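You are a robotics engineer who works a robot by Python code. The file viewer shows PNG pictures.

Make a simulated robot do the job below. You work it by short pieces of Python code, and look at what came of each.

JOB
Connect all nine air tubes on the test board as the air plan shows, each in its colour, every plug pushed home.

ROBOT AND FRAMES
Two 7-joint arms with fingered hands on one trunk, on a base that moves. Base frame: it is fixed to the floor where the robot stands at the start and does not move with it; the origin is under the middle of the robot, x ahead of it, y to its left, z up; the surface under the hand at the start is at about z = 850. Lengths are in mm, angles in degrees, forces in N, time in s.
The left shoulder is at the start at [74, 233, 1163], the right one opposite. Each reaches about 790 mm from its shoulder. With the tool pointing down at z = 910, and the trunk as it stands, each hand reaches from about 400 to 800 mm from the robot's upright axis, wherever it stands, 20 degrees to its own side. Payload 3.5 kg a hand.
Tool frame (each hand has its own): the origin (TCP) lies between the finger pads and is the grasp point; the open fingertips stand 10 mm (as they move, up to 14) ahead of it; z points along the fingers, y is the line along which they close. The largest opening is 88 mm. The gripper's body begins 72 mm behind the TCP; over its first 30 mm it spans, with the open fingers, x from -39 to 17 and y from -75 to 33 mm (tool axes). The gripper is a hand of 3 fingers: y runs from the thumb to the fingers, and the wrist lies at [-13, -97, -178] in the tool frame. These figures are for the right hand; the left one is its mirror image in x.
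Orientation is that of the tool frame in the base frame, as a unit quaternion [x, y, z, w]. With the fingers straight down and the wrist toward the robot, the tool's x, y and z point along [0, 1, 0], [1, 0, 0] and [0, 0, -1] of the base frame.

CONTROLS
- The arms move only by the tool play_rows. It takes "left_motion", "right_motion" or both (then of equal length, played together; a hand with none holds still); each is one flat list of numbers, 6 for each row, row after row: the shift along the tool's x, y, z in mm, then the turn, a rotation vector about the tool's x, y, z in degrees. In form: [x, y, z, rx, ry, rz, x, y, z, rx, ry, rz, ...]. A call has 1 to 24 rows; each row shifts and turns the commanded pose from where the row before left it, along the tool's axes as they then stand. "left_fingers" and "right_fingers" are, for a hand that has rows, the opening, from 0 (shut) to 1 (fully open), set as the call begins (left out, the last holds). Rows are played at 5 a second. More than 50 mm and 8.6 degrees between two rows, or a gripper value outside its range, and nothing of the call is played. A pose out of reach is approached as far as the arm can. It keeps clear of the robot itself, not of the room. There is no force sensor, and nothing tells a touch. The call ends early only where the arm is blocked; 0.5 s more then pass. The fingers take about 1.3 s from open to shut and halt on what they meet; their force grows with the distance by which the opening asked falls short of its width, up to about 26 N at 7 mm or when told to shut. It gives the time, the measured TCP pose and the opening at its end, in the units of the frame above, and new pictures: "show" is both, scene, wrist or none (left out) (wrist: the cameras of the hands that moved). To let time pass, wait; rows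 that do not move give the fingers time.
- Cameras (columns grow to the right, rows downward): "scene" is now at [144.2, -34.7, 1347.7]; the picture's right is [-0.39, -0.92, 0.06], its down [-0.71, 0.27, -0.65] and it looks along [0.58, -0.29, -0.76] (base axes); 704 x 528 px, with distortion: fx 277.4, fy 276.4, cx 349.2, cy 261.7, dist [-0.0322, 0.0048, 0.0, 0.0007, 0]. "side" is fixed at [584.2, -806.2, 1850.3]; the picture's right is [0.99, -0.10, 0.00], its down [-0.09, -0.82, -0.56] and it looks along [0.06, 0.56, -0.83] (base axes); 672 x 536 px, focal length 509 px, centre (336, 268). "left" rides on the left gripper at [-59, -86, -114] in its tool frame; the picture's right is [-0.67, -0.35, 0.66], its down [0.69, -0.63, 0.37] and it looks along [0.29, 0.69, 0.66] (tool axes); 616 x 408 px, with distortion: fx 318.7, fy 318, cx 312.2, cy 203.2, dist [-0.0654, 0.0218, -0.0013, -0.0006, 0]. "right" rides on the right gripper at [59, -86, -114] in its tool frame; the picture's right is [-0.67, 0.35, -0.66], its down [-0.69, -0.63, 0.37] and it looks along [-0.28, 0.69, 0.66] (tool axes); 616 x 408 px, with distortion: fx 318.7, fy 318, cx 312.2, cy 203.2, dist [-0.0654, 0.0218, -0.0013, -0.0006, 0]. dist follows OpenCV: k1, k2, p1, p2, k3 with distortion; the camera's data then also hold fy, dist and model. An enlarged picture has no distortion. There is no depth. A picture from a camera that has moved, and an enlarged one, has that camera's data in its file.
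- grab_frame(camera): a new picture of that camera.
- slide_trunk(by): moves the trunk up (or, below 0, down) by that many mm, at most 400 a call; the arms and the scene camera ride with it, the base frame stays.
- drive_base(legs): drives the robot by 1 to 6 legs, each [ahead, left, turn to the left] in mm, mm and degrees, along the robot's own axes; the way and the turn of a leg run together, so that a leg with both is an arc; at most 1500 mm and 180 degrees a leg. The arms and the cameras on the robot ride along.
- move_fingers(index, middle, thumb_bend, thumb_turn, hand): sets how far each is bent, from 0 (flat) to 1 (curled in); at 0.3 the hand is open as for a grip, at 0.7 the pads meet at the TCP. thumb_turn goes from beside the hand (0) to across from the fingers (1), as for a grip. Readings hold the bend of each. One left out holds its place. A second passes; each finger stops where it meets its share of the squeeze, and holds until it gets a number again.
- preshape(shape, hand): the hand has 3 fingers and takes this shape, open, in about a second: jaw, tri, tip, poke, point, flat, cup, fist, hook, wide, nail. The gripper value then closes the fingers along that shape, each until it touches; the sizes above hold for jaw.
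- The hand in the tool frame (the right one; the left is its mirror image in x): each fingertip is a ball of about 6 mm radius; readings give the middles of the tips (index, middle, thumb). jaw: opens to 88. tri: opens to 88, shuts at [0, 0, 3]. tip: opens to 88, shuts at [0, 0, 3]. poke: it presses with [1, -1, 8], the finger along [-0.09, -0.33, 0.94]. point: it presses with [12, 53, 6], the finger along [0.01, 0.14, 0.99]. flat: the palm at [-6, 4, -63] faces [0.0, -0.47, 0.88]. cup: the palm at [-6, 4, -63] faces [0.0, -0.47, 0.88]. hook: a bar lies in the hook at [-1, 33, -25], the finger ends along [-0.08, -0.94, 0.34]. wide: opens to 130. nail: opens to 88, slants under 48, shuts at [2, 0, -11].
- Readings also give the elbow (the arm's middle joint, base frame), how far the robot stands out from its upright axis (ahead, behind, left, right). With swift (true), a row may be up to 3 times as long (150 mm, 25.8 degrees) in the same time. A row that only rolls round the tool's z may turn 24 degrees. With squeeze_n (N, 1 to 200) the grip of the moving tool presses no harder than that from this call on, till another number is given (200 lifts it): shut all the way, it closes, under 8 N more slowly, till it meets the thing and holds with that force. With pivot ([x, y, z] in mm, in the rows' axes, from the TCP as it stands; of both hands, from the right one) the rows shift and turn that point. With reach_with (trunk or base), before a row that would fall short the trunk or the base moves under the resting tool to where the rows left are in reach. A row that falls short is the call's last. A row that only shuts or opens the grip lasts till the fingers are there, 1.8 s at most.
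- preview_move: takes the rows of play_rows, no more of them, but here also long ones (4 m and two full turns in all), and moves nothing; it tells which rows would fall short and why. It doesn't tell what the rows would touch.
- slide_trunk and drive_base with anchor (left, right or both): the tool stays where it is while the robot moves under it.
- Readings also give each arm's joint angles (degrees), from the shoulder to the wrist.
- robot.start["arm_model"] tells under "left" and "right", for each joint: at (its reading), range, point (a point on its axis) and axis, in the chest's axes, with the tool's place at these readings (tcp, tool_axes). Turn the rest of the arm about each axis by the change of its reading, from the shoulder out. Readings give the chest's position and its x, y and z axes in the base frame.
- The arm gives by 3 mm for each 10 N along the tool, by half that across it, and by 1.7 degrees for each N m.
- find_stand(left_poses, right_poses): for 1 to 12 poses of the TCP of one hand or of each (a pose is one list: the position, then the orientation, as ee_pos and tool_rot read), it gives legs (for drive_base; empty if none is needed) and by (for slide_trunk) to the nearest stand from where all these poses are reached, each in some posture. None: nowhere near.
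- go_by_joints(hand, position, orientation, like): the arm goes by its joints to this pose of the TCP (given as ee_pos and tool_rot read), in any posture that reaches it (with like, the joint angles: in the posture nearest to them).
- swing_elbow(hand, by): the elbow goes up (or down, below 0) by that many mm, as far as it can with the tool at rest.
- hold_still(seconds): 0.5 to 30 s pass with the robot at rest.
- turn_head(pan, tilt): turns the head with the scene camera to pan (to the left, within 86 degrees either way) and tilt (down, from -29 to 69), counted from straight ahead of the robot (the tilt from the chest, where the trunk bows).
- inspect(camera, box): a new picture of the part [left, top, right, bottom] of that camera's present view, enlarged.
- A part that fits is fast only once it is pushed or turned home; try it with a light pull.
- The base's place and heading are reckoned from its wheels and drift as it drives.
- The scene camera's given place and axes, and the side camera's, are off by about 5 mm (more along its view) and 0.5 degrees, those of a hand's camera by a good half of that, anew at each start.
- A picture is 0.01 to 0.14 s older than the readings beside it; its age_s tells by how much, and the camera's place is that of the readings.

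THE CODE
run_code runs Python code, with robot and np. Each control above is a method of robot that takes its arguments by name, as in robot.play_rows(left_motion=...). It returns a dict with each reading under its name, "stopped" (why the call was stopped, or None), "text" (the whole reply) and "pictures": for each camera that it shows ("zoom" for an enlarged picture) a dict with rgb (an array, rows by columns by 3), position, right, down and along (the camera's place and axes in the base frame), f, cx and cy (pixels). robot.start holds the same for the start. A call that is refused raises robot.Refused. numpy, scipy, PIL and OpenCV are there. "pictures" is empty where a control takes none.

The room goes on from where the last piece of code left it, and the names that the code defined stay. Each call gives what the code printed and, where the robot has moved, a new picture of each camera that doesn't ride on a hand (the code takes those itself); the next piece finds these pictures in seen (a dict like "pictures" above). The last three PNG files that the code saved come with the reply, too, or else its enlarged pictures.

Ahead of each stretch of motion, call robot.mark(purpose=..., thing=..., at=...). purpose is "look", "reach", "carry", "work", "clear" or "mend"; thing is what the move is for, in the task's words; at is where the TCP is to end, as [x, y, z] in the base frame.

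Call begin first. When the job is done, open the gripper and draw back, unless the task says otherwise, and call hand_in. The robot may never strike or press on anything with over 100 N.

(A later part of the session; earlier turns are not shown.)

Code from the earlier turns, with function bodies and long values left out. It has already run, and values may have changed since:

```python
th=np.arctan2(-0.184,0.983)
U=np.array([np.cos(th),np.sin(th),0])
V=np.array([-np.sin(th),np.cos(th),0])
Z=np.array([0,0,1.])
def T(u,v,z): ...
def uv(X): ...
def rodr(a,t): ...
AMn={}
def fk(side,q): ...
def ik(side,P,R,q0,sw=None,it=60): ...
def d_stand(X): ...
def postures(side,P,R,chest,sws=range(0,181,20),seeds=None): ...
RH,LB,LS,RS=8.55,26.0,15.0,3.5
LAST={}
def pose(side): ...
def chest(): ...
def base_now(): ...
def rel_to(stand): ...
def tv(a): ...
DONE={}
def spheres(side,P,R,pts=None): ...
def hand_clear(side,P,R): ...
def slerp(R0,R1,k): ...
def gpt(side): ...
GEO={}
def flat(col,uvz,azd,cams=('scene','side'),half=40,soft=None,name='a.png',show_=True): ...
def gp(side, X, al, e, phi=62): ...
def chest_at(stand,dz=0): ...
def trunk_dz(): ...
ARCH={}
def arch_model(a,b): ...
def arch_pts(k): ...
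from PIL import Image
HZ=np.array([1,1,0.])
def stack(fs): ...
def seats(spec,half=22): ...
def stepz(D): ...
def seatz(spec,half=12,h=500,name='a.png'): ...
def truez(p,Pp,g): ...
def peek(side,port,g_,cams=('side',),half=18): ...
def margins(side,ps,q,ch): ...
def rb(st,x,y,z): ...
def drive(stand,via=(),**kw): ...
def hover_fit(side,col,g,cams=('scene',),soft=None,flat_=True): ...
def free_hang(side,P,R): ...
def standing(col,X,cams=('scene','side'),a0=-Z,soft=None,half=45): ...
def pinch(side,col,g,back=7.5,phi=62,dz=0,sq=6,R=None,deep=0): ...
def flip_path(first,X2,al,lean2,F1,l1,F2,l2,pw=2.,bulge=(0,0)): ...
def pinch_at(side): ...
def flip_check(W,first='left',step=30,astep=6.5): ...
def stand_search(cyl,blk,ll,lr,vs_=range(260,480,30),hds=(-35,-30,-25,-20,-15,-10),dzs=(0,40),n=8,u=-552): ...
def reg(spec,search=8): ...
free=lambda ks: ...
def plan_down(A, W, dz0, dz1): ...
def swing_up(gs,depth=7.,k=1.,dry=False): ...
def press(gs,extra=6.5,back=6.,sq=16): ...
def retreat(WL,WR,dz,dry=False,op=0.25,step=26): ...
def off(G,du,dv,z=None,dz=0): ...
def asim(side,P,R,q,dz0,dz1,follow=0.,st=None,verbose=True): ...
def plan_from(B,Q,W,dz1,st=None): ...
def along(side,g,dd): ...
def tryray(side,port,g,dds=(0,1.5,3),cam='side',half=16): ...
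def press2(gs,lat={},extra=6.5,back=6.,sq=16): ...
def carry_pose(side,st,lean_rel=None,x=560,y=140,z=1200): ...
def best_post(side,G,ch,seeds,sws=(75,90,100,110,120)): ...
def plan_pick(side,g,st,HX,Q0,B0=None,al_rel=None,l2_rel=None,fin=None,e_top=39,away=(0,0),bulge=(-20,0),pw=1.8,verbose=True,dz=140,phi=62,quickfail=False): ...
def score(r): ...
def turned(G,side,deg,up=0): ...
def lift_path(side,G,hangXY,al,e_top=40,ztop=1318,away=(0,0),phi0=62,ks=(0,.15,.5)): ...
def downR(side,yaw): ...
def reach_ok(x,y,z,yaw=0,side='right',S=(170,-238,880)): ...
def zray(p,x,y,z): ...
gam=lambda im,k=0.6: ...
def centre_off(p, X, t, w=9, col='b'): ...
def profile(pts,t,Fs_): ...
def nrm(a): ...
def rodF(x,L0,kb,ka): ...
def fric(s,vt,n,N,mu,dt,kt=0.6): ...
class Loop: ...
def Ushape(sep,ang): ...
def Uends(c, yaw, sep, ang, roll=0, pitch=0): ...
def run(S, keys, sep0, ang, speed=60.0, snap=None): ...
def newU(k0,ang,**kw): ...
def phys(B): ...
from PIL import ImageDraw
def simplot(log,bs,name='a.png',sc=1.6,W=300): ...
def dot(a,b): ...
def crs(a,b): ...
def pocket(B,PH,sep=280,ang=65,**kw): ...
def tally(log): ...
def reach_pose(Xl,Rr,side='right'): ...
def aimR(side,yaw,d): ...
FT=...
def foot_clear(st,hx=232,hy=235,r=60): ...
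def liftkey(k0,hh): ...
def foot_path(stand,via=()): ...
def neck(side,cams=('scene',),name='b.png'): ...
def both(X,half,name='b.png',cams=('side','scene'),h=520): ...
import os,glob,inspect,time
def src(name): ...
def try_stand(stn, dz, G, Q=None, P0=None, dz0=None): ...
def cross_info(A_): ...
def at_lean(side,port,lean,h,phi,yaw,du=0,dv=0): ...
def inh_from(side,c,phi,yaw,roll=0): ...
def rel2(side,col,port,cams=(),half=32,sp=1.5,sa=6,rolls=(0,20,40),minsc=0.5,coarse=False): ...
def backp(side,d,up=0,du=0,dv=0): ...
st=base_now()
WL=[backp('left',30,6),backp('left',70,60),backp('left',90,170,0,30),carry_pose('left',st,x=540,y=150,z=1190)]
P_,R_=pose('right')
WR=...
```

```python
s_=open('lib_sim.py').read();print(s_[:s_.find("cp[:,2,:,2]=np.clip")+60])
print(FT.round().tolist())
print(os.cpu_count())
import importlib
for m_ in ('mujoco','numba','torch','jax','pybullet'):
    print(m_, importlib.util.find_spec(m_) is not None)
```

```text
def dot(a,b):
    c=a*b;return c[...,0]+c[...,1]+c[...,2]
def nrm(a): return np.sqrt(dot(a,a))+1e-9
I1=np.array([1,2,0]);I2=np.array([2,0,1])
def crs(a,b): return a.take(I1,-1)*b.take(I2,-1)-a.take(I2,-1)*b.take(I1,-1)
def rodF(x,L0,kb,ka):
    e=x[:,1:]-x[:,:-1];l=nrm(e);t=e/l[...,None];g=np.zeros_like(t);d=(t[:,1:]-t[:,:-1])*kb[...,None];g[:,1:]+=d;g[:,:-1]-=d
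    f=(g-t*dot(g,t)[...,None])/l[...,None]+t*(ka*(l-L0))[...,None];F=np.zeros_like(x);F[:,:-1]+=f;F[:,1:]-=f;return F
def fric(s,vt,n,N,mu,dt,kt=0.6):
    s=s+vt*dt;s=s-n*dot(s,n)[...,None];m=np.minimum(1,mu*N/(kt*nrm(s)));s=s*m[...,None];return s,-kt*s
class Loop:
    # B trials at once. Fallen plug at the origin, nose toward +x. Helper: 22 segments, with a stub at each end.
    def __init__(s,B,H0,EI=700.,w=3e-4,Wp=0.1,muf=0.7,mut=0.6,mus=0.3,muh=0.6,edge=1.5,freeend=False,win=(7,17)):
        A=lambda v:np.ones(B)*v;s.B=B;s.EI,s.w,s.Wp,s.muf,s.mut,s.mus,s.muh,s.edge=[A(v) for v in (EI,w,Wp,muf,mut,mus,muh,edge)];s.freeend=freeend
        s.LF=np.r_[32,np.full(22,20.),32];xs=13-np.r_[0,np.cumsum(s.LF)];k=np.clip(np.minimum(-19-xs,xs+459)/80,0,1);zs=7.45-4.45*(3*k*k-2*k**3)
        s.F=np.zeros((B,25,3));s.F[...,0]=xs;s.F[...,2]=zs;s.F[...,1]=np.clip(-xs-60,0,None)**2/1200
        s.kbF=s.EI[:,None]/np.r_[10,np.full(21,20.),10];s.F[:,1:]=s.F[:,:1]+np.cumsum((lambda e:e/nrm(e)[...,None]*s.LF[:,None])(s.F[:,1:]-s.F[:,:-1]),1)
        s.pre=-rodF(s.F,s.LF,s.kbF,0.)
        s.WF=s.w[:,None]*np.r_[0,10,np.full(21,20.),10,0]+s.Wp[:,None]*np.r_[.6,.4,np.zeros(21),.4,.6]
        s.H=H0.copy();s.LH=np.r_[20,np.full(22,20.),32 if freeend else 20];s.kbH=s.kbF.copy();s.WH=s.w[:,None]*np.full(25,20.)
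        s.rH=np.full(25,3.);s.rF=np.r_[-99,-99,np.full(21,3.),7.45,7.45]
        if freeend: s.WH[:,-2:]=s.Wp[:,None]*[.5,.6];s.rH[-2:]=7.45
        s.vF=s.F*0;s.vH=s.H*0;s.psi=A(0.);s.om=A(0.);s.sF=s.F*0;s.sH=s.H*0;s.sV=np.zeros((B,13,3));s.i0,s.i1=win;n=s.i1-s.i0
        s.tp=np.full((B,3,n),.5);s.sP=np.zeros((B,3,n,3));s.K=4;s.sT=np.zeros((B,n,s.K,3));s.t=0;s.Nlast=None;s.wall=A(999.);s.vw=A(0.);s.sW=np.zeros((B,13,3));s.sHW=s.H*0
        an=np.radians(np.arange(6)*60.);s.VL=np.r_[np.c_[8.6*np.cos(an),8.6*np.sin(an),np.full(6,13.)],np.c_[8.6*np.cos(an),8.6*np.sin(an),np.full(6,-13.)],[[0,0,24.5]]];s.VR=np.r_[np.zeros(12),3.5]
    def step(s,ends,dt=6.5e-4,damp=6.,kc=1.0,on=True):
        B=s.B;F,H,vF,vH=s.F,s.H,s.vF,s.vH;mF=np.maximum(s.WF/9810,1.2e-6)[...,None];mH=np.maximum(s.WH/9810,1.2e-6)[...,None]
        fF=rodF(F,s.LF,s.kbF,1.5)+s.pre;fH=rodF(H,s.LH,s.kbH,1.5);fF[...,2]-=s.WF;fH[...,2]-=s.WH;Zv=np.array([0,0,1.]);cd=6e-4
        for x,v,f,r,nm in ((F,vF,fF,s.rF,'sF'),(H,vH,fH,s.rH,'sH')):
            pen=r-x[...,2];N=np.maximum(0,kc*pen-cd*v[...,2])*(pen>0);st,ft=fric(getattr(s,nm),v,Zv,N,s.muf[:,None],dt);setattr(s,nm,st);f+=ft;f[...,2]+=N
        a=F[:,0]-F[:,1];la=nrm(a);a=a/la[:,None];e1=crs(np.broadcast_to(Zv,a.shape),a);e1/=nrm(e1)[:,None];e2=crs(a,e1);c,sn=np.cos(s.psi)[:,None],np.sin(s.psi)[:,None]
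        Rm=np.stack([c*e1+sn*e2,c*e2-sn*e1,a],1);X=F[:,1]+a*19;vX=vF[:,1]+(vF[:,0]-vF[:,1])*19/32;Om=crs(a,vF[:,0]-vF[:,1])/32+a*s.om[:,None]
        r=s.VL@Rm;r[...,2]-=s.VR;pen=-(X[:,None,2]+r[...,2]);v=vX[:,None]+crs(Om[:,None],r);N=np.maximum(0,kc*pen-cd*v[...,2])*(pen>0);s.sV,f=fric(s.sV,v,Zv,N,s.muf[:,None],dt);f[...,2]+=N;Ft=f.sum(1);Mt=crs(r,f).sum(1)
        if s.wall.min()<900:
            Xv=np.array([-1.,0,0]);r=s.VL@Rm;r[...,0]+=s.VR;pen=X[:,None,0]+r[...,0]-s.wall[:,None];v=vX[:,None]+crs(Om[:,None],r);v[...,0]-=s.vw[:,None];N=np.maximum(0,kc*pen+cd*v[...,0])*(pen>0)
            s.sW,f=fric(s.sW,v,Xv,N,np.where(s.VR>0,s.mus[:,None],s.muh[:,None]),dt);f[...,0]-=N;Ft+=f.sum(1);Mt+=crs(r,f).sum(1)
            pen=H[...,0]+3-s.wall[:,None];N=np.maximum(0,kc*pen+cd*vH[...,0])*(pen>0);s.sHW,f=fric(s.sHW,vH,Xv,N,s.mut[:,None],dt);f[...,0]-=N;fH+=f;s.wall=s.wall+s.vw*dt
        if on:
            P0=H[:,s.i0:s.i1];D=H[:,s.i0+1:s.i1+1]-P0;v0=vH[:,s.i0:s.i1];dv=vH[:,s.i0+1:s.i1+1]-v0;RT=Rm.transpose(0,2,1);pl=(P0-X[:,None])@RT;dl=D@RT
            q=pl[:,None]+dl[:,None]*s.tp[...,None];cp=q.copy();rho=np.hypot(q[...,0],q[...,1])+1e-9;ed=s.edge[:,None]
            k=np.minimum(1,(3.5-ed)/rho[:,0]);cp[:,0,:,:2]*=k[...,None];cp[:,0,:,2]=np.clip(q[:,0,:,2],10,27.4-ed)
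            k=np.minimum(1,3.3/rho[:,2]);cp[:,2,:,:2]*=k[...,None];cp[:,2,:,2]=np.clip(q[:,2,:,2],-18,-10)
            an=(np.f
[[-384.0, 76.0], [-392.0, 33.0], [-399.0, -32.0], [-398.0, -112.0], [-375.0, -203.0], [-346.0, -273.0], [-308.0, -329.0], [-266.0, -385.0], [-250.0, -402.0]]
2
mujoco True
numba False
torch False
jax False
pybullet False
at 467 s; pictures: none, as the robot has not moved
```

```python
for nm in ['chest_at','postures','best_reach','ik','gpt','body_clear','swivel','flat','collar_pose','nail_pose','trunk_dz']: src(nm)
print(AMn['right']['lim'],AMn['left']['lim'])
print(GEO)
print(chest(),LAST.keys())
```

```text
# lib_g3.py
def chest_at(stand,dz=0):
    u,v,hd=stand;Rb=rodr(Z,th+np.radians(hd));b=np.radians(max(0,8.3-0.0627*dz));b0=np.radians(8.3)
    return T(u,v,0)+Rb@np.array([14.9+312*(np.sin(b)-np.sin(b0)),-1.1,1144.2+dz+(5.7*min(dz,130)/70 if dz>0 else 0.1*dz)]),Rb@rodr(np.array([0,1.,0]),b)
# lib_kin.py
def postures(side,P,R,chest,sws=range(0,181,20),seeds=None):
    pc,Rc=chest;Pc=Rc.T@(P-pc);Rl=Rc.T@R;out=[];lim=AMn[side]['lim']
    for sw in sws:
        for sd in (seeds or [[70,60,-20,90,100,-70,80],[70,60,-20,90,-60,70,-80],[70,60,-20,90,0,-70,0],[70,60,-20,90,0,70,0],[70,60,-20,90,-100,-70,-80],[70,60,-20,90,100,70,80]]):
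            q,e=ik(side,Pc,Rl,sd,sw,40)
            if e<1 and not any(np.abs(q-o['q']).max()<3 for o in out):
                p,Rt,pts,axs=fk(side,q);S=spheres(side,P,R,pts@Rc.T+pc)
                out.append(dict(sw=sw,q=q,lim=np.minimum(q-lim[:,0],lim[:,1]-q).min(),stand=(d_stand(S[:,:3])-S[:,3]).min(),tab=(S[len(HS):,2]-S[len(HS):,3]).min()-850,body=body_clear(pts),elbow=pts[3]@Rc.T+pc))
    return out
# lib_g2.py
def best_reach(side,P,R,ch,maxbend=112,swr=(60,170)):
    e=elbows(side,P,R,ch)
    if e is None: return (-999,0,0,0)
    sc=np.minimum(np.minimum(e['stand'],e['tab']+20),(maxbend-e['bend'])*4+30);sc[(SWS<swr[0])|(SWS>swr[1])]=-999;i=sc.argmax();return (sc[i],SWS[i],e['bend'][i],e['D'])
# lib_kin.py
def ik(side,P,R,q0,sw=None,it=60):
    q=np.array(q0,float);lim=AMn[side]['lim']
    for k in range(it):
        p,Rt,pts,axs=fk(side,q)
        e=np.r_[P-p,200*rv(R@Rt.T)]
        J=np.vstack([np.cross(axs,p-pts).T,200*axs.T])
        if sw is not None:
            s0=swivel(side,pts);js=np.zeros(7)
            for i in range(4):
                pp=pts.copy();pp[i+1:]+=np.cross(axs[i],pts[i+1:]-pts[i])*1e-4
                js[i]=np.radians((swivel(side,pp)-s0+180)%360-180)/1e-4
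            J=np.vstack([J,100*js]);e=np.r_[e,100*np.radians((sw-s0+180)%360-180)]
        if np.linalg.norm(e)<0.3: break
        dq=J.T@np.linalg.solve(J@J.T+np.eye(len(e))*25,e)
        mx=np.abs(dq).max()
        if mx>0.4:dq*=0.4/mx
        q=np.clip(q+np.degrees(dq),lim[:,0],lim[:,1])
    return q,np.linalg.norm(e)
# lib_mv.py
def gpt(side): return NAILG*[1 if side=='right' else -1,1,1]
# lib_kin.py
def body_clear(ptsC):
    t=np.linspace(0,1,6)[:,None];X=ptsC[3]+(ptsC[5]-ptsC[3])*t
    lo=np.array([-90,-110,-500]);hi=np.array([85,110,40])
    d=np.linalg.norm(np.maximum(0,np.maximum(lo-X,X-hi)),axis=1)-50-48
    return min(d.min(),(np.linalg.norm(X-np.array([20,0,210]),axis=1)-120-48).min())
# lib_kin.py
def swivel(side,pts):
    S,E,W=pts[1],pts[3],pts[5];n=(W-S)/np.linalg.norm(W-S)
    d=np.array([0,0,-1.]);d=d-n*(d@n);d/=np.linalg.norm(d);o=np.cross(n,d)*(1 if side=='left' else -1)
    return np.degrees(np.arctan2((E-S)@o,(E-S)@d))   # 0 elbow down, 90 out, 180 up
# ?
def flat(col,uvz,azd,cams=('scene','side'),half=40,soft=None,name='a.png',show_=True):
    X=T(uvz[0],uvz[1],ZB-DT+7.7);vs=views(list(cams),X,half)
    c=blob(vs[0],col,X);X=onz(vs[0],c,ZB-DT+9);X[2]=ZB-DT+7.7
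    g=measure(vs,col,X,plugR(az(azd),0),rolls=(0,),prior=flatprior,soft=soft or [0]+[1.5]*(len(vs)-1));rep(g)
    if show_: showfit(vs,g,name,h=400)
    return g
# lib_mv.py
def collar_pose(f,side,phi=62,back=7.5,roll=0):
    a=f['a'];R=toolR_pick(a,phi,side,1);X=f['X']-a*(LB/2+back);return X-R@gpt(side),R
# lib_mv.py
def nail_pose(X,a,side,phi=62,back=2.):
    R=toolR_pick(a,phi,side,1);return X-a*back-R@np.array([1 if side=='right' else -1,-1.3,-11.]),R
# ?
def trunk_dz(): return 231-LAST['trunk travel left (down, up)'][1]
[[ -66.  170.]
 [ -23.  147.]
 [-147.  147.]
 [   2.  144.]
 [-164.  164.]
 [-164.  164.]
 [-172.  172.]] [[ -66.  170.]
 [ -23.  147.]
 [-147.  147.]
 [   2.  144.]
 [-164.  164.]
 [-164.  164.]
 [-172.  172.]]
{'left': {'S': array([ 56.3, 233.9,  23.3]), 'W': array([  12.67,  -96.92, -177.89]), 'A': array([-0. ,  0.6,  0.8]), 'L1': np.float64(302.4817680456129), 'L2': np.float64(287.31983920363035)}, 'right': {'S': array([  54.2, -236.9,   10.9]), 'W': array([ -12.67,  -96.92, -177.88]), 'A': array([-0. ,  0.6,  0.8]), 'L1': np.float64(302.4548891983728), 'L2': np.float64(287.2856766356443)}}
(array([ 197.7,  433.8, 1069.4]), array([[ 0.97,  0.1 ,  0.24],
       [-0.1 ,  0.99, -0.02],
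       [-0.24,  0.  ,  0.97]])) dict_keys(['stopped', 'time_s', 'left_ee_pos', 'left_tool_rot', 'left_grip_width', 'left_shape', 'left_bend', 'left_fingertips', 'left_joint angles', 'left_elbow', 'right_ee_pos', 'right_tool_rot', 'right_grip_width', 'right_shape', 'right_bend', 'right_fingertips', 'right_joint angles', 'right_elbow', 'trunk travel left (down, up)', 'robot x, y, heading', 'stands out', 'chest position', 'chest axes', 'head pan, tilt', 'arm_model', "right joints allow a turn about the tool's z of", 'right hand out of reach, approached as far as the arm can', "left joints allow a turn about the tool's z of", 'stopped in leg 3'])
at 467 s; pictures: none, as the robot has not moved
```

```python
def posts(side,G,ch,sws=range(40,171,20),n=6,verbose=True):
    seeds=[[70,60,-20,90,a_,b_,c_] for a_ in (-100,0,100) for b_ in (-70,70) for c_ in (-120,0,120)]
    ps=postures(side,G[0],G[1],ch,sws,seeds)
    for p in ps:
        S_=spheres(side,G[0],G[1],fk(side,p['q'])[2]@ch[1].T+ch[0]);p['tube']=min((np.linalg.norm(S_[:,None,:3]-arch_pts(k_)[None],axis=2).min(1)-S_[:,3]-3).min() for k_ in ARCH)
    ps=sorted(ps,key=lambda p:-min(p['lim'],p['stand'],p['tube']))
    if verbose:
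        for p in ps[:n]: print('  ',side,p['sw'],p['q'].round().tolist(),'lim %.0f stand %.0f tube %.0f body %.0f'%(p['lim'],p['stand'],p['tube'],p['body']))
    return ps
for dz in (100,220):
  ch=chest_at((-640,-343,0),dz)
  for phi in (112,125):
    print(dz,phi)
    GR=gp('right',(-108,-559,857),270,0,phi);GL=gp('left',(-111,-128,857),90,0,phi)
    posts('right',GR,ch,n=3);posts('left',GL,ch,n=3);print('   ',hand_clear('left',*GL))
```

```text
100 112
    board -8 (part 14) stand 133
100 125
    board -9 (part 14) stand 118
220 112
    board -8 (part 14) stand 133
220 125
    board -9 (part 14) stand 118
at 467 s; pictures: none, as the robot has not moved
```

```python
s_=open('lib_sim.py').read()
s_=s_.replace("s.wall=A(999.);","s.wall=A(999.);s.spin=A(0.);")
s_=s_.replace("pen=r-x[...,2];N=np.maximum(0,kc*pen-cd*v[...,2])*(pen>0);st,ft=fric(getattr(s,nm),v,Zv,N,s.muf[:,None],dt)",
"pen=r-x[...,2];N=np.maximum(0,kc*pen-cd*v[...,2])*(pen>0)\n            if nm=='sH' and s.spin.any(): tg=np.gradient(H,axis=1);v=v+crs(tg/nrm(tg)[...,None],np.broadcast_to(-3*Zv,tg.shape))*s.spin[:,None,None]\n            st,ft=fric(getattr(s,nm),v,Zv,N,s.muf[:,None],dt)")
s_=s_.replace("v=v0[ib,ih]+dv[ib,ih]*t1-vX[ib]-crs(Om[ib],r)\n","v=v0[ib,ih]+dv[ib,ih]*t1-vX[ib]-crs(Om[ib],r)+crs(D[ib,ih]/20,-3*n)*s.spin[ib,None]\n")
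# helper ends: stub length settable; keys get an 8th column: the roll of the helper about itself
s_=s_.replace("T_=max(0.3,(np.abs(k1-k0)*[1,1,1,120,.5,120,120]).max()/speed);n=int(T_/6.5e-4)","T_=max(0.3,(np.abs(k1-k0)*[1,1,1,120,.5,120,120,40][:k0.shape[1]]).max()/speed);n=int(T_/6.5e-4);S.spin=(k1[:,7]-k0[:,7])/T_ if k0.shape[1]>7 else S.spin*0")
open('lib_sim2.py','w').write(s_)
SM2={'np':np};exec(s_,SM2)
rng=np.random.default_rng(1)
def hang_depth(sep,ang,pitch):
    k0=np.array([[0,0,400,np.pi/2,sep,0,np.radians(p_),0] for p_ in pitch],float);S=SM2['newU'](k0,ang,EI=750.,w=3e-4,Wp=.1)
    SM2['run'](S,[k0,k0,k0,k0,k0],sep,ang);return (S.H[:,12]-k0[:,:3]).round()
t0=time.time()
for sep,ang in ((200,90),(160,100),(260,75)): print(sep,ang,hang_depth(sep,ang,(0,-20,-35,-50,-60)).tolist(),time.time()-t0)
```

```text
200 90 [[0.0, 0.0, -169.0], [41.0, -0.0, -164.0], [71.0, 0.0, -153.0], [99.0, -0.0, -136.0], [115.0, -0.0, -122.0]] 2.870363712310791
160 100 [[0.0, 0.0, -174.0], [42.0, -0.0, -169.0], [72.0, -0.0, -158.0], [100.0, -0.0, -141.0], [118.0, -0.0, -127.0]] 5.481932163238525
260 75 [[0.0, 0.0, -156.0], [38.0, -0.0, -151.0], [66.0, -0.0, -141.0], [91.0, 0.0, -126.0], [107.0, -0.0, -112.0]] 8.03737497329712
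at 467 s; pictures: none, as the robot has not moved
```

```python
def rframe():
    x_,y_,h_=LAST['robot x, y, heading'];return np.array([x_,y_,0.]),rodr(Z,np.radians(h_))
def loopR(side,tt,pitch,ang,rho):
    # robot frame. tt: exit direction in the right tool's frame; pitch: loop leans from the vertical toward the robot; ang: 90 = ends parallel; rho: roll about the exit
    p=np.radians(pitch);a_=np.radians(ang);dn=np.array([-np.sin(p),0,-np.cos(p)]);inw=np.array([0,1.,0]);t=dn*np.sin(a_)+inw*np.cos(a_);e=inw*np.sin(a_)-dn*np.cos(a_)
    tt=np.array(tt,float);yt=np.array([0,1.,0]);R=rodr(t,np.radians(rho))@np.array([t,e,np.cross(t,e)]).T@np.array([tt,yt,np.cross(tt,yt)])
    if side=='left': R=np.diag([1,-1,1.])@R@np.diag([-1,1,1.])
    return R
def lowest(R,xy,S_=(170,-238,880),L=586):
    w=R@(GEO['right']['W']-gpt('right'));d2=L*L-(xy[0]+w[0]-S_[0])**2-(xy[1]+w[1]-S_[1])**2
    return S_[2]-np.sqrt(max(d2,0))-w[2],w
ex=lambda d:(np.sin(np.radians(d)),0,np.cos(np.radians(d)))
for name,tt,extra in (('III',ex(62),38),('III swung 45',ex(45),38),('II',ex(-50),0),('II swung',ex(-30),0)):
  for pitch,dep in ((0,169),(20,164),(35,153),(50,136)):
    best=[]
    for rho in range(-180,180,10):
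        R=loopR('right',tt,pitch,90,rho);xx=250+135+extra*np.sin(np.radians(pitch));zl,w=lowest(R,(xx,-100));cam=R@(np.array([63,-97,-125])-gpt('right'))+[xx,-100,zl]
        if w[1]-100>-55 or w[0]+xx<265 or cam[1]>-25 or (cam[0]<250 and cam[1]>-200): continue
        best.append((round(dep+extra*np.cos(np.radians(pitch))-zl),rho,round(zl)))
    print(name,pitch,sorted(best)[::-1][:2],[b[1] for b in best if b[0]>max(best)[0]-25])
```

```text
III 0 [(-6, -20, 213), (-12, -30, 219)] [-50, -40, -30, -20]
III 20 [(31, 20, 168), (31, 10, 169)] [-10, 0, 10, 20]
III 35 [(32, 20, 153), (29, 30, 155)] [0, 10, 20, 30, 40]
III 50 [(6, 20, 155), (4, 30, 157)] [0, 10, 20, 30, 40]
III swung 45 0 [(31, 0, 176), (29, -10, 178)] [-40, -30, -20, -10, 0]
III swung 45 20 [(49, 20, 151), (48, 30, 151)] [-10, 0, 10, 20, 30, 40, 50]
III swung 45 35 [(33, 30, 151), (31, 20, 153)] [0, 10, 20, 30, 40, 50]
III swung 45 50 [(-11, 30, 171), (-14, 40, 175)] [10, 20, 30, 40, 50]
II 0 [(-36, 100, 205), (-40, 90, 209)] [70, 80, 90, 100]
II 20 [(1, 130, 163), (0, 120, 164)] [100, 110, 120, 130, 160]
II 35 [(7, 130, 146), (6, 140, 147)] [110, 120, 130, 140, 150, 160]
II 50 [(-10, 140, 146), (-10, 130, 146)] [110, 120, 130, 140, 150, 160]
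II swung 0 [(1, 100, 168), (0, 90, 169)] [50, 60, 70, 80, 90, 100]
II swung 20 [(19, 120, 145), (17, 130, 147)] [90, 100, 110, 120, 130, 140]
II swung 35 [(7, 120, 146), (6, 130, 147)] [90, 100, 110, 120, 130, 140]
II swung 50 [(-29, 130, 165), (-29, 120, 165)] [100, 110, 120, 130, 140]
at 467 s; pictures: none, as the robot has not moved
```

```python
B_=32;rng=np.random.default_rng(2);PH=phys(B_)
def K(x,z,pitch=-28,spin=0,y=0,sep=200,yaw=90,roll=0):
    o_=np.ones(B_);return np.stack([o_*x,o_*y,o_*z,o_*np.radians(yaw),o_*sep,o_*np.radians(roll),o_*np.radians(pitch),o_*np.radians(spin)],1)
def fresh(k0,ang=90,**kw): return SM2['newU'](k0,ang,**{**PH,**kw})
def stat(log):
    for l in log:
        u=l[0];print('under %2d pocket %2d hex %2d past %2d'%(sum(len(x)>0 for x in u),sum(len(x)==1 and x[0]>12 for x in u),sum(len(x)==1 and -13<=x[0]<=12 for x in u),sum(len(x)==1 and x[0]<-13 for x in u)),'plug x %.0f z %.0f pitch %.0f'%(np.median(l[1][:,0]),np.median(l[1][:,2]),np.degrees(np.arcsin(np.median(l[2][:,2])))),'apex',np.median(l[3][:,12],0).round())
import copy
t0=time.time()
for p_ in (5,28):
    z0=158+3;keys=[K(20,z0+6),K(20,z0+6),K(-25,z0-p_),K(-60,z0-p_),K(-90,z0-p_),K(-115,z0-p_),K(-140,z0-p_)]
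    S_=fresh(keys[0]);log=SM2['run'](S_,keys,200,90);print(p_,time.time()-t0);stat(log)
```

```text
5 14.835607767105103
under  0 pocket  0 hex  0 past  0 plug x -0 z 7 pitch 0 apex [70.  0.  6.]
under  0 pocket  0 hex  0 past  0 plug x -0 z 7 pitch 0 apex [46. -0.  3.]
under  0 pocket  0 hex  0 past  0 plug x -1 z 10 pitch 5 apex [29. -0.  8.]
under  1 pocket  1 hex  0 past  0 plug x -4 z 23 pitch 16 apex [25. -0. 26.]
under  5 pocket  5 hex  0 past  0 plug x -10 z 31 pitch 22 apex [ 8. -0. 33.]
under 10 pocket 10 hex  0 past  0 plug x -26 z 36 pitch 26 apex [-11.  -0.  41.]
28 26.108620166778564
under  0 pocket  0 hex  0 past  0 plug x -0 z 7 pitch 0 apex [70.  0.  6.]
under  0 pocket  0 hex  0 past  0 plug x -0 z 7 pitch 0 apex [73. -0.  3.]
under  0 pocket  0 hex  0 past  0 plug x -0 z 7 pitch 0 apex [46. -0.  3.]
under 18 pocket 18 hex  0 past  0 plug x -0 z 8 pitch 3 apex [21.  0.  3.]
under 18 pocket 18 hex  0 past  0 plug x -18 z 9 pitch 2 apex [ 0. -1.  4.]
under 23 pocket 23 hex  0 past  0 plug x -43 z 9 pitch 2 apex [-26.   1.   3.]
at 467 s; pictures: none, as the robot has not moved
```

```python
z0=161;p_=28
keys=[K(20,z0+6),K(-25,z0-p_),K(-60,z0-p_),K(-78,z0-p_)]
S0=fresh(keys[0]);log=SM2['run'](S0,keys,200,90);stat(log[-1:])
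for sg in (1,-1):
    S_=copy.deepcopy(S0);ks=[K(-78,z0-p_),K(-92,z0-p_,spin=45*sg),K(-106,z0-p_,spin=90*sg),K(-120,z0-p_,spin=135*sg),K(-160,z0-p_,spin=135*sg)];log=SM2['run'](S_,ks,200,90);print(sg);stat(log)
    if sg==1: LG=log
ok=np.array([len(x)==1 and x[0]<=12 for x in LG[-1][0]]);print(ok.astype(int))
for k_ in ('muh','mus','muf','edge'): print(k_,PH[k_][ok].round(2),PH[k_][~ok].round(2))
```

```text
under  0 pocket  0 hex  0 past  0 plug x -0 z 7 pitch 0 apex [29.  0.  3.]
1
under 32 pocket 32 hex  0 past  0 plug x -0 z 8 pitch 3 apex [18. -0.  3.]
under 32 pocket 32 hex  0 past  0 plug x -9 z 10 pitch 3 apex [ 8. -1.  3.]
under 32 pocket 32 hex  0 past  0 plug x -22 z 11 pitch 4 apex [-6. -0.  3.]
under 32 pocket 21 hex  1 past 10 plug x -63 z 10 pitch 3 apex [-47.   1.   3.]
-1
under 19 pocket 19 hex  0 past  0 plug x -0 z 8 pitch 3 apex [19. -0.  3.]
under 19 pocket 19 hex  0 past  0 plug x -8 z 9 pitch 3 apex [11. -0.  6.]
under 19 pocket 19 hex  0 past  0 plug x -23 z 9 pitch 3 apex [-3.  0.  9.]
under 19 pocket 19 hex  0 past  0 plug x -63 z 9 pitch 2 apex [-45.   1.   4.]
[1 0 0 1 0 0 1 1 1 0 0 0 0 0 0 0 0 0 1 1 1 0 0 0 0 0 0 0 1 1 1 0]
muh [0.76 0.77 0.54 0.64 0.85 0.89 0.57 0.74 0.62 0.7  0.89] [0.52 0.44 0.42 0.75 0.52 0.63 0.58 0.5  0.64 0.49 0.8  0.71 0.54 0.77 0.53 0.41 0.85 0.88 0.49 0.48 0.88]
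mus [0.63 0.33 0.53 0.54 0.68 0.4  0.65 0.54 0.57 0.54 0.64] [0.24 0.19 0.44 0.68 0.26 0.26 0.35 0.28 0.49 0.67 0.19 0.41 0.51 0.63 0.17 0.22 0.14 0.6  0.68 0.11 0.26]
muf [0.76 0.6  0.81 0.64 0.95 0.95 0.93 0.9  0.72 0.9  0.91] [0.5  0.57 0.72 0.65 0.98 0.53 0.6  0.78 0.89 0.53 0.59 0.73 0.83 0.53 0.99 0.81 0.54 0.63 0.81 0.69 0.77]
edge [3.37 2.05 1.4  1.86 1.21 1.85 2.55 1.53 2.98 2.1  1.67] [1.59 2.44 1.56 1.16 1.36 1.11 2.49 2.18 1.58 2.26 2.02 2.58 3.24 3.26 2.48 1.38 1.62 1.38 1.43 1.74 2.01]
at 467 s; pictures: none, as the robot has not moved
```

```python
S1=copy.deepcopy(S0);log=SM2['run'](S1,[K(-78,133),K(-96,133,spin=45),K(-104,133,spin=45)],200,90);stat(log)
def seq(S_,ks,speed=60.):
    S_=copy.deepcopy(S_);log=SM2['run'](S_,ks,200,90,speed);stat(log);return S_,log
for nm,path in (('a',[(-104,133),(-100,150),(-100,170),(-106,190),(-116,210)]),('b',[(-104,133),(-108,150),(-118,170),(-130,190),(-143,205)])):
    print(nm);S2,log=seq(S1,[K(x_,z_,spin=45) for x_,z_ in path])
    if nm=='a': S2a=S2
    else: S2b=S2
```

```text
under 32 pocket 32 hex  0 past  0 plug x -1 z 9 pitch 2 apex [16. -0.  3.]
under 32 pocket 32 hex  0 past  0 plug x -6 z 9 pitch 2 apex [10. -0.  3.]
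a
under 32 pocket 32 hex  0 past  0 plug x -17 z 13 pitch 6 apex [ 0. -1.  8.]
under 32 pocket 32 hex  0 past  0 plug x -20 z 28 pitch 17 apex [-2. -1. 27.]
under 32 pocket 32 hex  0 past  0 plug x -25 z 45 pitch 28 apex [-8. -1. 48.]
under 32 pocket 32 hex  0 past  0 plug x -34 z 63 pitch 40 apex [-17.  -0.  68.]
b
under 32 pocket 32 hex  0 past  0 plug x -22 z 15 pitch 7 apex [-5. -1. 10.]
under 32 pocket 32 hex  0 past  0 plug x -30 z 33 pitch 20 apex [-12.  -0.  33.]
under 32 pocket 32 hex  0 past  0 plug x -38 z 53 pitch 34 apex [-20.  -0.  57.]
under 32 pocket 32 hex  0 past  0 plug x -46 z 67 pitch 45 apex [-30.  -0.  75.]
at 467 s; pictures: none, as the robot has not moved
```

```python
def wallrun(S_,k,push,after):
    S_=copy.deepcopy(S_);tip=S_.X+S_.Rm[:,2]*24.5;S_.wall=tip[:,0]+3.5+1;S_.vw[:]=-(push+1)/0.6
    lg=SM2['run'](S_,[k,k,k],200,90);S_.vw[:]=0;stat(lg[-1:]);print('   wall - hands',np.median(S_.wall-k[:,0]).round())
    log=SM2['run'](S_,[k]+after,200,90);stat(log);return S_,lg[-1:]+log
for push in (6,14):
    print('push',push)
    S3,L3=wallrun(S2b,K(-143,205,spin=45),push,[K(-112,180,spin=45),K(-112,155,spin=45),K(-150,155,spin=45),K(-200,165,spin=45)])
```

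```text
push 6
under 25 pocket 25 hex  0 past  0 plug x -50 z 65 pitch 51 apex [-35.  -0.  74.]
   wall - hands 111.0
under 25 pocket 20 hex  5 past  0 plug x -52 z 55 pitch 44 apex [-37.   0.  43.]
under 25 pocket 20 hex  5 past  0 plug x -53 z 55 pitch 37 apex [-45.   0.   3.]
under 25 pocket 18 hex  0 past  7 plug x -53 z 55 pitch 37 apex [-55.   0.  10.]
under 18 pocket 11 hex  0 past  7 plug x -62 z 56 pitch 30 apex [-111.    0.   17.]
push 14
under 18 pocket 18 hex  0 past  0 plug x -57 z 64 pitch 53 apex [-43.  -0.  75.]
   wall - hands 103.0
under 20 pocket 15 hex  5 past  0 plug x -60 z 57 pitch 43 apex [-47.   0.  43.]
under 20 pocket 18 hex  2 past  0 plug x -63 z 50 pitch 35 apex [-52.   0.   3.]
under 20 pocket 12 hex  4 past  4 plug x -63 z 50 pitch 35 apex [-60.   0.   6.]
under 19 pocket 11 hex  0 past  8 plug x -65 z 49 pitch 26 apex [-112.   -0.   16.]
at 467 s; pictures: none, as the robot has not moved
```

```python
def detail(log,bs):
    for b in bs:
        print('%2d mus %.2f muf %.2f W %.2f EI %4.0f |'%(b,PH['mus'][b],PH['muf'][b],PH['Wp'][b],PH['EI'][b]),' '.join('z%2.0f p%2.0f (%3.0f,%3.0f)%s'%(l[1][b,2],np.degrees(np.arcsin(l[2][b,2])),l[3][b,12,0]-l[1][b,0],l[3][b,12,2]-l[1][b,2],l[0][b]) for l in log))
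detail(L3,np.argsort(PH['mus']))
```

```text
27 mus 0.11 muf 0.69 W 0.11 EI  721 | z54 p39 ( 17,  7)[25] z22 p14 ( 18, -3)[22] z 8 p 3 ( 17, -6)[21] z14 p 7 ( 17, -5)[20] z21 p12 ( 16, -4)[25]
24 mus 0.14 muf 0.54 W 0.08 EI  600 | z51 p36 ( 17,  5)[23] z20 p13 ( 18, -3)[21] z 8 p 3 ( 17, -6)[19] z12 p 5 ( 17, -6)[19] z19 p11 ( 16, -4)[22]
22 mus 0.17 muf 0.99 W 0.13 EI  667 | z71 p75 ( 10, 14)[] z70 p75 ( 10, 14)[] z70 p75 ( 10, 14)[] z70 p75 ( 10, 14)[] z80 p83 (  8, 15)[]
 2 mus 0.19 muf 0.57 W 0.12 EI  723 | z49 p35 ( 17,  5)[24] z19 p12 ( 18, -3)[22] z 8 p 3 ( 17, -6)[21] z10 p 4 ( 17, -6)[19] z17 p10 ( 16, -4)[24]
15 mus 0.19 muf 0.59 W 0.11 EI  742 | z49 p32 ( 17,  4)[24] z19 p12 ( 18, -2)[22] z 8 p 3 ( 19, -5)[23] z10 p 4 ( 17, -6)[20] z18 p10 ( 17, -3)[23]
23 mus 0.22 muf 0.81 W 0.12 EI 1056 | z66 p61 ( 13, 11)[] z62 p56 ( 14, 10)[26] z14 p 5 ( -3,-12)[-5] z15 p 4 ( -8,-12)[-10] z 9 p-9 (-63, -1)[-70]
 1 mus 0.24 muf 0.50 W 0.08 EI  874 | z51 p31 ( 18,  3)[22] z20 p12 ( 19, -3)[21] z 8 p 3 ( 21, -6)[23] z10 p 3 ( 17, -6)[19] z20 p11 ( 18, -3)[21]
10 mus 0.26 muf 0.53 W 0.10 EI  874 | z50 p32 ( 18,  4)[23] z20 p12 ( 18, -3)[21] z 8 p 3 ( 19, -6)[22] z10 p 4 ( 17, -6)[19] z19 p10 ( 17, -3)[22]
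 9 mus 0.26 muf 0.98 W 0.11 EI  841 | z73 p71 ( 11, 13)[] z72 p71 ( 11, 13)[] z71 p71 ( 11, 14)[] z71 p71 ( 11, 13)[] z83 p79 (  9, 15)[]
31 mus 0.26 muf 0.77 W 0.13 EI  731 | z61 p47 ( 16,  8)[25] z22 p16 ( 18, -2)[22] z 8 p 4 ( 17, -6)[20] z15 p 8 ( 17, -5)[20] z20 p12 ( 16, -3)[26]
12 mus 0.28 muf 0.78 W 0.09 EI  928 | z68 p54 ( 15, 10)[25] z47 p32 ( -0,-29)[0] z46 p32 ( 10,-43)[13] z46 p32 (-16,-43)[-21] z40 p17 (-67,-31)[-76]
 3 mus 0.33 muf 0.60 W 0.06 EI  599 | z61 p46 ( 16,  7)[25] z50 p34 ( -1,-33)[-1] z50 p34 ( 13,-47)[17] z50 p34 ( -9,-47)[-12] z48 p26 (-63,-41)[-74]
11 mus 0.35 muf 0.60 W 0.06 EI  649 | z60 p46 ( 16,  7)[25] z51 p35 (  1,-33)[1] z51 p35 ( 14,-48)[18] z51 p35 ( -9,-48)[-12] z50 p27 (-64,-42)[-75]
18 mus 0.40 muf 0.95 W 0.09 EI  903 | z74 p67 ( 13, 12)[] z73 p67 ( 13, 12)[] z73 p66 ( 12, 13)[] z73 p66 ( 12, 13)[] z85 p74 ( 12, 14)[]
16 mus 0.41 muf 0.73 W 0.14 EI  647 | z54 p42 ( 16,  7)[25] z21 p15 ( 18, -2)[23] z 8 p 3 ( 17, -6)[21] z12 p 6 ( 17, -5)[20] z18 p11 ( 15, -3)[26]
 4 mus 0.44 muf 0.72 W 0.10 EI  774 | z64 p52 ( 15,  9)[25] z58 p50 ( 15,  9)[25] z42 p31 ( -1,-40)[-1] z42 p31 (-13,-39)[-16] z10 p-6 (-61, -3)[-67]
13 mus 0.49 muf 0.89 W 0.11 EI  674 | z69 p70 ( 11, 13)[] z68 p71 ( 11, 13)[] z68 p71 ( 11, 13)[] z68 p71 ( 11, 13)[] z79 p76 ( 10, 14)[]
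17 mus 0.51 muf 0.83 W 0.11 EI  643 | z65 p66 ( 12, 12)[] z65 p67 ( 12, 13)[] z65 p67 ( 12, 13)[] z64 p67 ( 12, 13)[] z76 p70 ( 11, 13)[]
 6 mus 0.53 muf 0.81 W 0.07 EI  734 | z69 p66 ( 12, 12)[] z69 p66 ( 12, 12)[] z69 p66 ( 12, 12)[] z69 p66 ( 12, 12)[] z80 p72 ( 11, 14)[]
29 mus 0.54 muf 0.90 W 0.06 EI  464 | z72 p74 ( 11, 14)[] z72 p74 ( 10, 14)[] z72 p74 ( 10, 14)[] z72 p74 ( 11, 14)[] z83 p82 (  9, 15)[]
20 mus 0.54 muf 0.90 W 0.08 EI  630 | z72 p74 ( 11, 14)[] z71 p75 ( 10, 14)[] z71 p75 ( 10, 14)[] z71 p75 ( 10, 14)[] z83 p82 (  9, 15)[]
 7 mus 0.54 muf 0.64 W 0.05 EI  727 | z64 p46 ( 17,  7)[25] z56 p37 (  0,-38)[0] z56 p37 ( 14,-53)[18] z56 p37 (-10,-53)[-14] z58 p33 (-67,-49)[-81]
28 mus 0.57 muf 0.72 W 0.06 EI  524 | z66 p61 ( 13, 11)[] z64 p56 ( 14, 10)[26] z50 p36 ( 15,-46)[19] z50 p36 (-16,-47)[-21] z53 p29 (-64,-43)[-76]
25 mus 0.60 muf 0.63 W 0.13 EI  755 | z55 p43 ( 16,  7)[25] z22 p15 ( 18, -2)[22] z 9 p 4 ( 17, -6)[21] z12 p 6 ( 17, -5)[20] z18 p11 ( 16, -3)[24]
21 mus 0.63 muf 0.53 W 0.10 EI  749 | z51 p35 ( 17,  5)[23] z21 p14 ( 19, -2)[21] z 8 p 4 ( 21, -6)[24] z10 p 4 ( 17, -6)[19] z19 p10 ( 17, -4)[22]
 0 mus 0.63 muf 0.76 W 0.07 EI  577 | z67 p69 ( 12, 13)[] z66 p69 ( 12, 13)[] z66 p69 ( 12, 13)[] z66 p69 ( 12, 13)[] z78 p73 ( 11, 14)[]
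30 mus 0.64 muf 0.91 W 0.07 EI  652 | z74 p73 ( 13, 13)[] z73 p73 ( 13, 13)[] z73 p73 ( 13, 13)[] z73 p73 ( 13, 13)[] z85 p80 ( 12, 14)[]
19 mus 0.65 muf 0.93 W 0.07 EI  731 | z73 p68 ( 12, 12)[] z73 p68 ( 12, 13)[] z73 p68 ( 12, 13)[] z73 p68 ( 12, 13)[] z85 p76 ( 10, 14)[]
14 mus 0.67 muf 0.53 W 0.09 EI  790 | z51 p34 ( 17,  4)[23] z23 p15 ( 21, -4)[24] z 9 p 3 ( 22, -6)[25] z10 p 4 ( 17, -6)[19] z19 p10 ( 17, -4)[21]
 5 mus 0.68 muf 0.65 W 0.12 EI  874 | z59 p44 ( 17,  7)[25] z49 p34 (  9,-29)[12] z49 p33 ( 16,-46)[21] z49 p33 ( -7,-46)[-9] z47 p23 (-57,-38)[-69]
26 mus 0.68 muf 0.81 W 0.09 EI  875 | z67 p58 ( 14, 11)[27] z68 p55 ( 14, 10)[26] z68 p54 ( 15, 10)[26] z68 p54 ( 15, 10)[26] z76 p62 ( 13, 12)[]
 8 mus 0.68 muf 0.95 W 0.07 EI  848 | z75 p70 ( 13, 12)[] z75 p70 ( 13, 12)[] z75 p70 ( 13, 13)[] z75 p70 ( 13, 12)[] z86 p78 ( 11, 14)[]
at 467 s; pictures: none, as the robot has not moved
```

```python
PH0=PH
rng=np.random.default_rng(3);PH=phys(B_)
for k_ in ('muf','mut','mus','muh'): PH[k_]=rng.uniform(.7,1.05,B_)
keys=[K(20,167),K(-25,133),K(-60,133),K(-78,133),K(-90,133,spin=50),K(-105,133,spin=50),K(-115,133,spin=0)]
Sh,log=seq(fresh(keys[0]),keys)
for sp in (50,70,90):
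    print(sp);_,log=seq(Sh,[K(-115,133),K(-130,133,spin=sp),K(-165,133,spin=sp)])
```

```text
under  0 pocket  0 hex  0 past  0 plug x -0 z 7 pitch 0 apex [73. -0.  3.]
under  0 pocket  0 hex  0 past  0 plug x -0 z 7 pitch 0 apex [46. -0.  3.]
under  0 pocket  0 hex  0 past  0 plug x -0 z 7 pitch 0 apex [29.  0.  3.]
under 32 pocket 32 hex  0 past  0 plug x -1 z 8 pitch 3 apex [21.  0.  3.]
under 32 pocket 32 hex  0 past  0 plug x -5 z 10 pitch 3 apex [12. -0.  4.]
under 32 pocket 32 hex  0 past  0 plug x -16 z 9 pitch 3 apex [1. 0. 4.]
50
under 32 pocket 32 hex  0 past  0 plug x -33 z 10 pitch 2 apex [-15.   0.   3.]
under 32 pocket 32 hex  0 past  0 plug x -68 z 10 pitch 3 apex [-51.   2.   3.]
70
under 32 pocket 32 hex  0 past  0 plug x -33 z 11 pitch 3 apex [-16.   0.   3.]
under 32 pocket 30 hex  1 past  1 plug x -68 z 11 pitch 3 apex [-51.   2.   3.]
90
under 32 pocket 31 hex  1 past  0 plug x -32 z 11 pitch 4 apex [-16.   0.   3.]
under 32 pocket 28 hex  0 past  4 plug x -67 z 11 pitch 4 apex [-51.   2.   3.]
at 467 s; pictures: none, as the robot has not moved
```

```python
PH=PH0
def KR(x,y,z,pitch=15,yaw=9): return K(x,z,pitch=pitch,y=y,yaw=yaw)
def rake(keys):
    S_=fresh(keys[0],win=(5,19));Fm=S_.F.copy();Fm[...,1]*=-1;S_.F=Fm;S_.pre=-SM2['rodF'](S_.F,S_.LF,S_.kbF,0.)
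    log=SM2['run'](S_,keys,200,90,80.)
    for l in log:
        a_=np.degrees(np.arctan2(l[2][:,1],l[2][:,0]));print('plug y',np.percentile(l[1][:,1],[10,50,90]).round(),'x',np.median(l[1][:,0]).round(),'nose turn',np.percentile(a_,[10,50,90]).round(),'apex',np.median(l[3][:,12],0).round())
    return S_,log
t0=time.time()
keys=[KR(0,-75,175),KR(0,-60,145),KR(0,20,135),KR(-5,100,135),KR(-20,180,135),KR(-45,260,135),KR(-80,330,135),KR(-80,320,200)]
S_,log=rake(keys);print(time.time()-t0)
def topplot(log,bs,name='a.png',sc=.55,W=330):
    im=Image.new('RGB',(W*len(bs),W),'white')
    for i,b in enumerate(bs):
        t=Image.new('RGB',(W,W),'white');dr=ImageDraw.Draw(t);f=lambda p:(W*.85+p[0]*sc,W*.65-p[1]*sc)
        for l in log:
            dr.line([f(p) for p in l[4][b]],fill=(60,90,255),width=2);dr.line([f(l[1][b]-l[2][b]*13),f(l[1][b]+l[2][b]*27)],fill=(0,0,120),width=5);dr.line([f(p) for p in l[3][b] if p[2]<25],fill=(255,0,0),width=1)
        dr.text((3,3),'muf %.2f W %.2f'%(PH['muf'][b],PH['Wp'][b]),fill='black');im.paste(t,(i*W,0))
    im.save(name)
topplot(log,[0,1,8,9])
```

```text
plug y [0. 0. 0.] x -0.0 nose turn [-0. -0. -0.] apex [ -6. -35.   3.]
plug y [0. 0. 0.] x -0.0 nose turn [-0. -0. -0.] apex [ -6. -35.   3.]
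plug y [20. 23. 26.] x -2.0 nose turn [7. 8. 9.] apex [ 4. 12.  3.]
plug y [ 92.  96. 103.] x -27.0 nose turn [23. 30. 32.] apex [-15.  84.   8.]
plug y [168. 173. 180.] x -59.0 nose turn [40. 43. 45.] apex [-42. 161.  11.]
plug y [239. 244. 253.] x -92.0 nose turn [49. 53. 56.] apex [-71. 230.  10.]
plug y [262. 273. 281.] x -102.0 nose turn [54. 58. 61.] apex [-86. 362.  36.]
29.8291072845459
at 467 s; pictures: a.png
```

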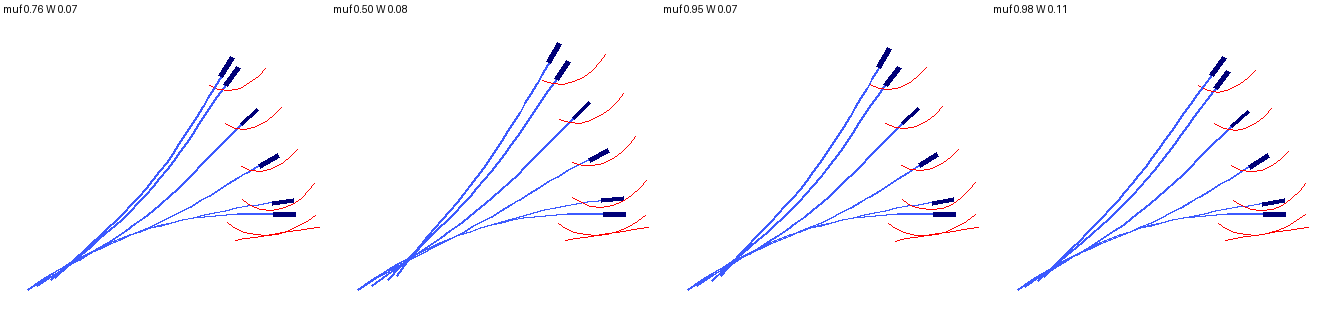

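```python
gL=flat('b',(-111,-107),90,cams=('side',),name='a.png');gR=flat('b',(-108,-580),270,cams=('side',),name='b.png')
def spig(side,g,phi=62,fwd=6.8):
    a=g['a']*HZ;a/=np.linalg.norm(a);al_=np.degrees(np.arctan2(*tv(-a)[1::-1]));return gp(side,uv(g['X']+g['a']*(LB/2+fwd)),al_,0,phi)
stp=np.array([-660.,-343,0]);print(foot_clear(stp))
for dz in (0,60,110):
    ch=chest_at(stp,dz);print(dz)
    for s_,g_ in (('left',gL),('right',gR)):
        G=spig(s_,g_);posts(s_,G,ch,sws=range(50,131,20),n=3)
```

```text
[-110.48 -107.41  857.03] a [-0.012, 1.0, -0.013] tip [-110.82  -80.02  856.66] inl 0.68 n 38 sc 4.3 sd [0.36 0.76 1.15] [1.33 0.67 1.79] off [[0.0, 0.0]]
 [-106.43 -581.53  856.99] a [0.006, -1.0, 0.014] tip [-106.28 -608.93  857.38] inl 0.67 n 42 sc 5.9 sd [0.34 0.31 1.35] [1.84 0.71 1.81] off [[0.0, 0.0]]
41.117753139594626
0
   left 130 [96.0, 71.0, -123.0, 98.0, 1.0, -6.0, 148.0] lim 24 stand -9 tube 79 body 286
   left 70 [35.0, 60.0, -31.0, 98.0, 77.0, -53.0, 56.0] lim 46 stand -9 tube 79 body 281
   left 50 [28.0, 46.0, -13.0, 97.0, 76.0, -69.0, 51.0] lim 47 stand -9 tube 79 body 250
   right 50 [29.0, 46.0, -14.0, 96.0, 77.0, -69.0, 49.0] lim 48 stand 618 tube 617 body 249
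   right 70 [35.0, 59.0, -31.0, 96.0, 80.0, -53.0, 53.0] lim 48 stand 618 tube 617 body 281
   right 90 [49.0, 70.0, -55.0, 97.0, 80.0, -36.0, 58.0] lim 47 stand 618 tube 617 body 296
60
   left 130 [80.0, 62.0, -116.0, 85.0, 141.0, 5.0, -0.0] lim 23 stand -8 tube 79 body 284
   left 110 [62.0, 65.0, -88.0, 85.0, -115.0, 13.0, -123.0] lim 49 stand -8 tube 79 body 292
   left 70 [33.0, 52.0, -37.0, 84.0, -127.0, 44.0, -158.0] lim 14 stand -8 tube 79 body 263
   right 50 [28.0, 40.0, -19.0, 82.0, 75.0, -58.0, 37.0] lim 62 stand 618 tube 617 body 227
   right 70 [34.0, 51.0, -37.0, 82.0, 79.0, -44.0, 41.0] lim 62 stand 618 tube 617 body 262
   right 90 [46.0, 60.0, -60.0, 83.0, 82.0, -29.0, 46.0] lim 61 stand 618 tube 617 body 284
110
   left 130 [68.0, 52.0, -112.0, 70.0, 72.0, 5.0, 66.0] lim 35 stand -8 tube 79 body 270
   left 110 [55.0, 54.0, -88.0, 70.0, 99.0, -9.0, 30.0] lim 59 stand -8 tube 79 body 271
   left 130 [68.0, 52.0, -112.0, 70.0, -106.0, -5.0, -110.0] lim 35 stand -8 tube 79 body 270
   right 90 [43.0, 50.0, -64.0, 67.0, 94.0, -24.0, 27.0] lim 65 stand 618 tube 617 body 259
   right 70 [34.0, 44.0, -42.0, 67.0, 84.0, -37.0, 26.0] lim 65 stand 618 tube 617 body 237
   right 50 [28.0, 35.0, -23.0, 66.0, 77.0, -49.0, 23.0] lim 58 stand 618 tube 617 body 205
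at 467 s; pictures: a.png, b.png
```

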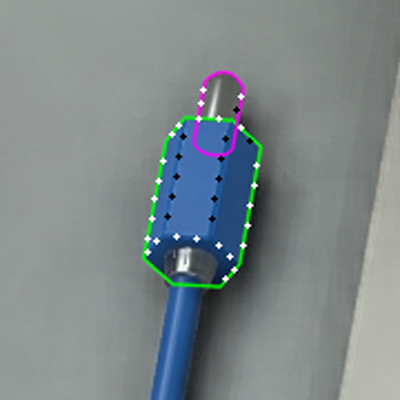

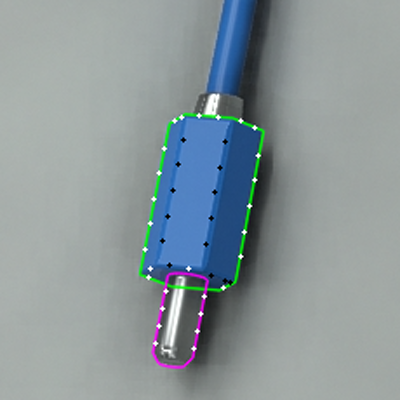

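```python
def wframe(stn): return T(stn[0],stn[1],0),rodr(Z,th+np.radians(stn[2]))
TT={'left':np.array(ex(62)),'right':np.array(ex(62))}
def upose(stn,x,y,z,pitch=27,rho=15,sep=200,ang=90,yaw=0):
    o_,Rb_=wframe(stn);out={};Q=rodr(Z,np.radians(yaw))
    for s_,sg in (('left',1),('right',-1)):
        R=Rb_@Q@loopR(s_,TT[s_],pitch,ang,rho);out[s_]=(o_+Rb_@(np.array([x,y,z])+Q@[0,sg*sep/2,0])-R@gpt(s_),R)
    return out
def chain(side,steps,q,n=10):
    # steps: list of (pose, stand, dz)
    lim=AMn[side]['lim'];q=np.array(q,float)
    for (G0,s0,d0),(G1,s1,d1) in zip(steps,steps[1:]):
        w=[1e9,0,0,1e9]
        for f in np.linspace(0,1,n+1)[1:]:
            pc,Rc=chest_at(np.array(s0)+(np.array(s1)-s0)*f,d0+(d1-d0)*f);P=G0[0]+(G1[0]-G0[0])*f;R=slerp(G0[1],G1[1],f);q0=q;q,e=ik(side,Rc.T@(P-pc),Rc.T@R,q,None,40)
            S_=spheres(side,P,R,fk(side,q)[2]@Rc.T+pc);w=[min(w[0],np.minimum(q-lim[:,0],lim[:,1]-q).min()),max(w[1],e),max(w[2],np.abs(q-q0).max()),min(w[3],(d_stand(S_[:,:3])-S_[:,3]).min())]
        print(' ',side,q.round().astype(int).tolist(),'lim %.0f err %.1f dq %.0f stand %.0f'%tuple(w))
    return q
stb=np.array([-820.,-250,0]);stf=np.array([-700.,50,0])
for dz in (60,110):
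  print(dz)
  for s_,g_ in (('left',gL),('right',gR)):
    q=asim(s_,*pose(s_),np.array(LAST[s_+'_joint angles'],float),trunk_dz(),dz,verbose=False);Rw,tw=rel_to(stp);C=(Rw@pose(s_)[0]+tw,Rw@pose(s_)[1])
    G=spig(s_,g_);G=off(G,0,-50) if s_=='left' else G
    steps=[(C,stp,dz),(off(G,0,0,dz=60),stp,dz),(G,stp,dz),(upose(stp,520,-40,1120)[s_],stp,dz),(upose(stb,480,0,1050)[s_],stb,dz),(upose(stb,430,0,720)[s_],stb,-221),(upose(stb,400,0,300)[s_],stb,-221),(upose(stb,390,0,175,rho=40)[s_],stb,-221),(upose(stb,390,0,175,rho=-5)[s_],stb,-221)]
    chain(s_,steps,q,16)
```

```text
60
  left [28, 20, 1, 94, -164, 87, 172] lim 0 err 18.4 dq 22 stand 50
  left [25, 17, 1, 86, -164, 77, 172] lim 0 err 17.6 dq 1 stand 38
  left [69, 39, -39, 108, -156, 98, 128] lim 0 err 0.3 dq 4 stand 51
  left [54, 45, -38, 121, -160, 94, 131] lim 4 err 0.1 dq 1 stand 164
  left [85, 67, -63, 144, -164, 91, 170] lim 0 err 55.6 dq 5 stand 131
  left [4, -2, -13, 84, -164, 32, 74] lim 0 err 202.3 dq 80 stand 130
  left [41, -11, 14, 2, -146, -35, 86] lim 0 err 4.2 dq 24 stand 329
  left [43, 10, -97, 18, -127, -39, 154] lim 6 err 60.6 dq 17 stand 326
  right [90, 66, -121, 90, -7, -1, 154] lim 18 err 0.0 dq 10 stand 554
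  right [77, 62, -111, 83, -11, -1, 151] lim 18 err 0.0 dq 1 stand 618
  right [146, 48, -147, 112, -13, -1, 102] lim 0 err 35.1 dq 7 stand 469
  right [137, 43, -143, 121, 15, -22, 85] lim 0 err 34.3 dq 5 stand 374
  right [162, 45, -147, 144, 22, -52, 101] lim 0 err 60.2 dq 4 stand 350
  right [81, 15, -147, 85, -1, -71, 112] lim 0 err 51.9 dq 7 stand 380
  right [40, -13, -146, 2, 13, -32, 84] lim 0 err 5.4 dq 23 stand 502
  right [46, 6, -122, 14, -99, -44, 154] lim 0 err 39.4 dq 16 stand 553
110
  left [82, 53, -120, 83, -16, -8, 170] lim 2 err 0.3 dq 28 stand 50
  left [70, 48, -111, 73, -22, -6, 168] lim 2 err 0.1 dq 1 stand 38
  left [136, 29, -147, 104, -17, -10, 123] lim 0 err 3.7 dq 6 stand 51
  left [127, 34, -147, 115, -4, -27, 108] lim 0 err 3.6 dq 2 stand 222
  left [162, 46, -147, 144, 22, -52, 101] lim 0 err 61.6 dq 3 stand 181
  left [81, 15, -147, 85, -1, -71, 112] lim 0 err 53.3 dq 7 stand 61
  left [41, -12, -146, 2, 13, -34, 85] lim 0 err 4.5 dq 24 stand 169
  left [41, -1, -129, 2, -101, -48, 168] lim 0 err 15.1 dq 16 stand 313
  right [75, 59, -112, 78, -1, 2, 142] lim 30 err 0.0 dq 9 stand 554
  right [64, 53, -103, 67, -5, 5, 137] lim 31 err 0.1 dq 1 stand 618
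  right [132, 44, -147, 108, -18, -8, 108] lim 0 err 7.6 dq 5 stand 469
  right [126, 34, -146, 115, -2, -26, 106] lim 0 err 6.1 dq 3 stand 374
  right [162, 45, -147, 144, 22, -52, 102] lim 0 err 60.2 dq 3 stand 350
  right [81, 15, -147, 85, -1, -71, 112] lim 0 err 52.0 dq 7 stand 380
  right [40, -13, -146, 2, 13, -32, 84] lim 0 err 5.4 dq 23 stand 502
  right [44, 4, -124, 8, -100, -45, 158] lim 0 err 104.6 dq 16 stand 553
at 467 s; pictures: none, as the robot has not moved
```

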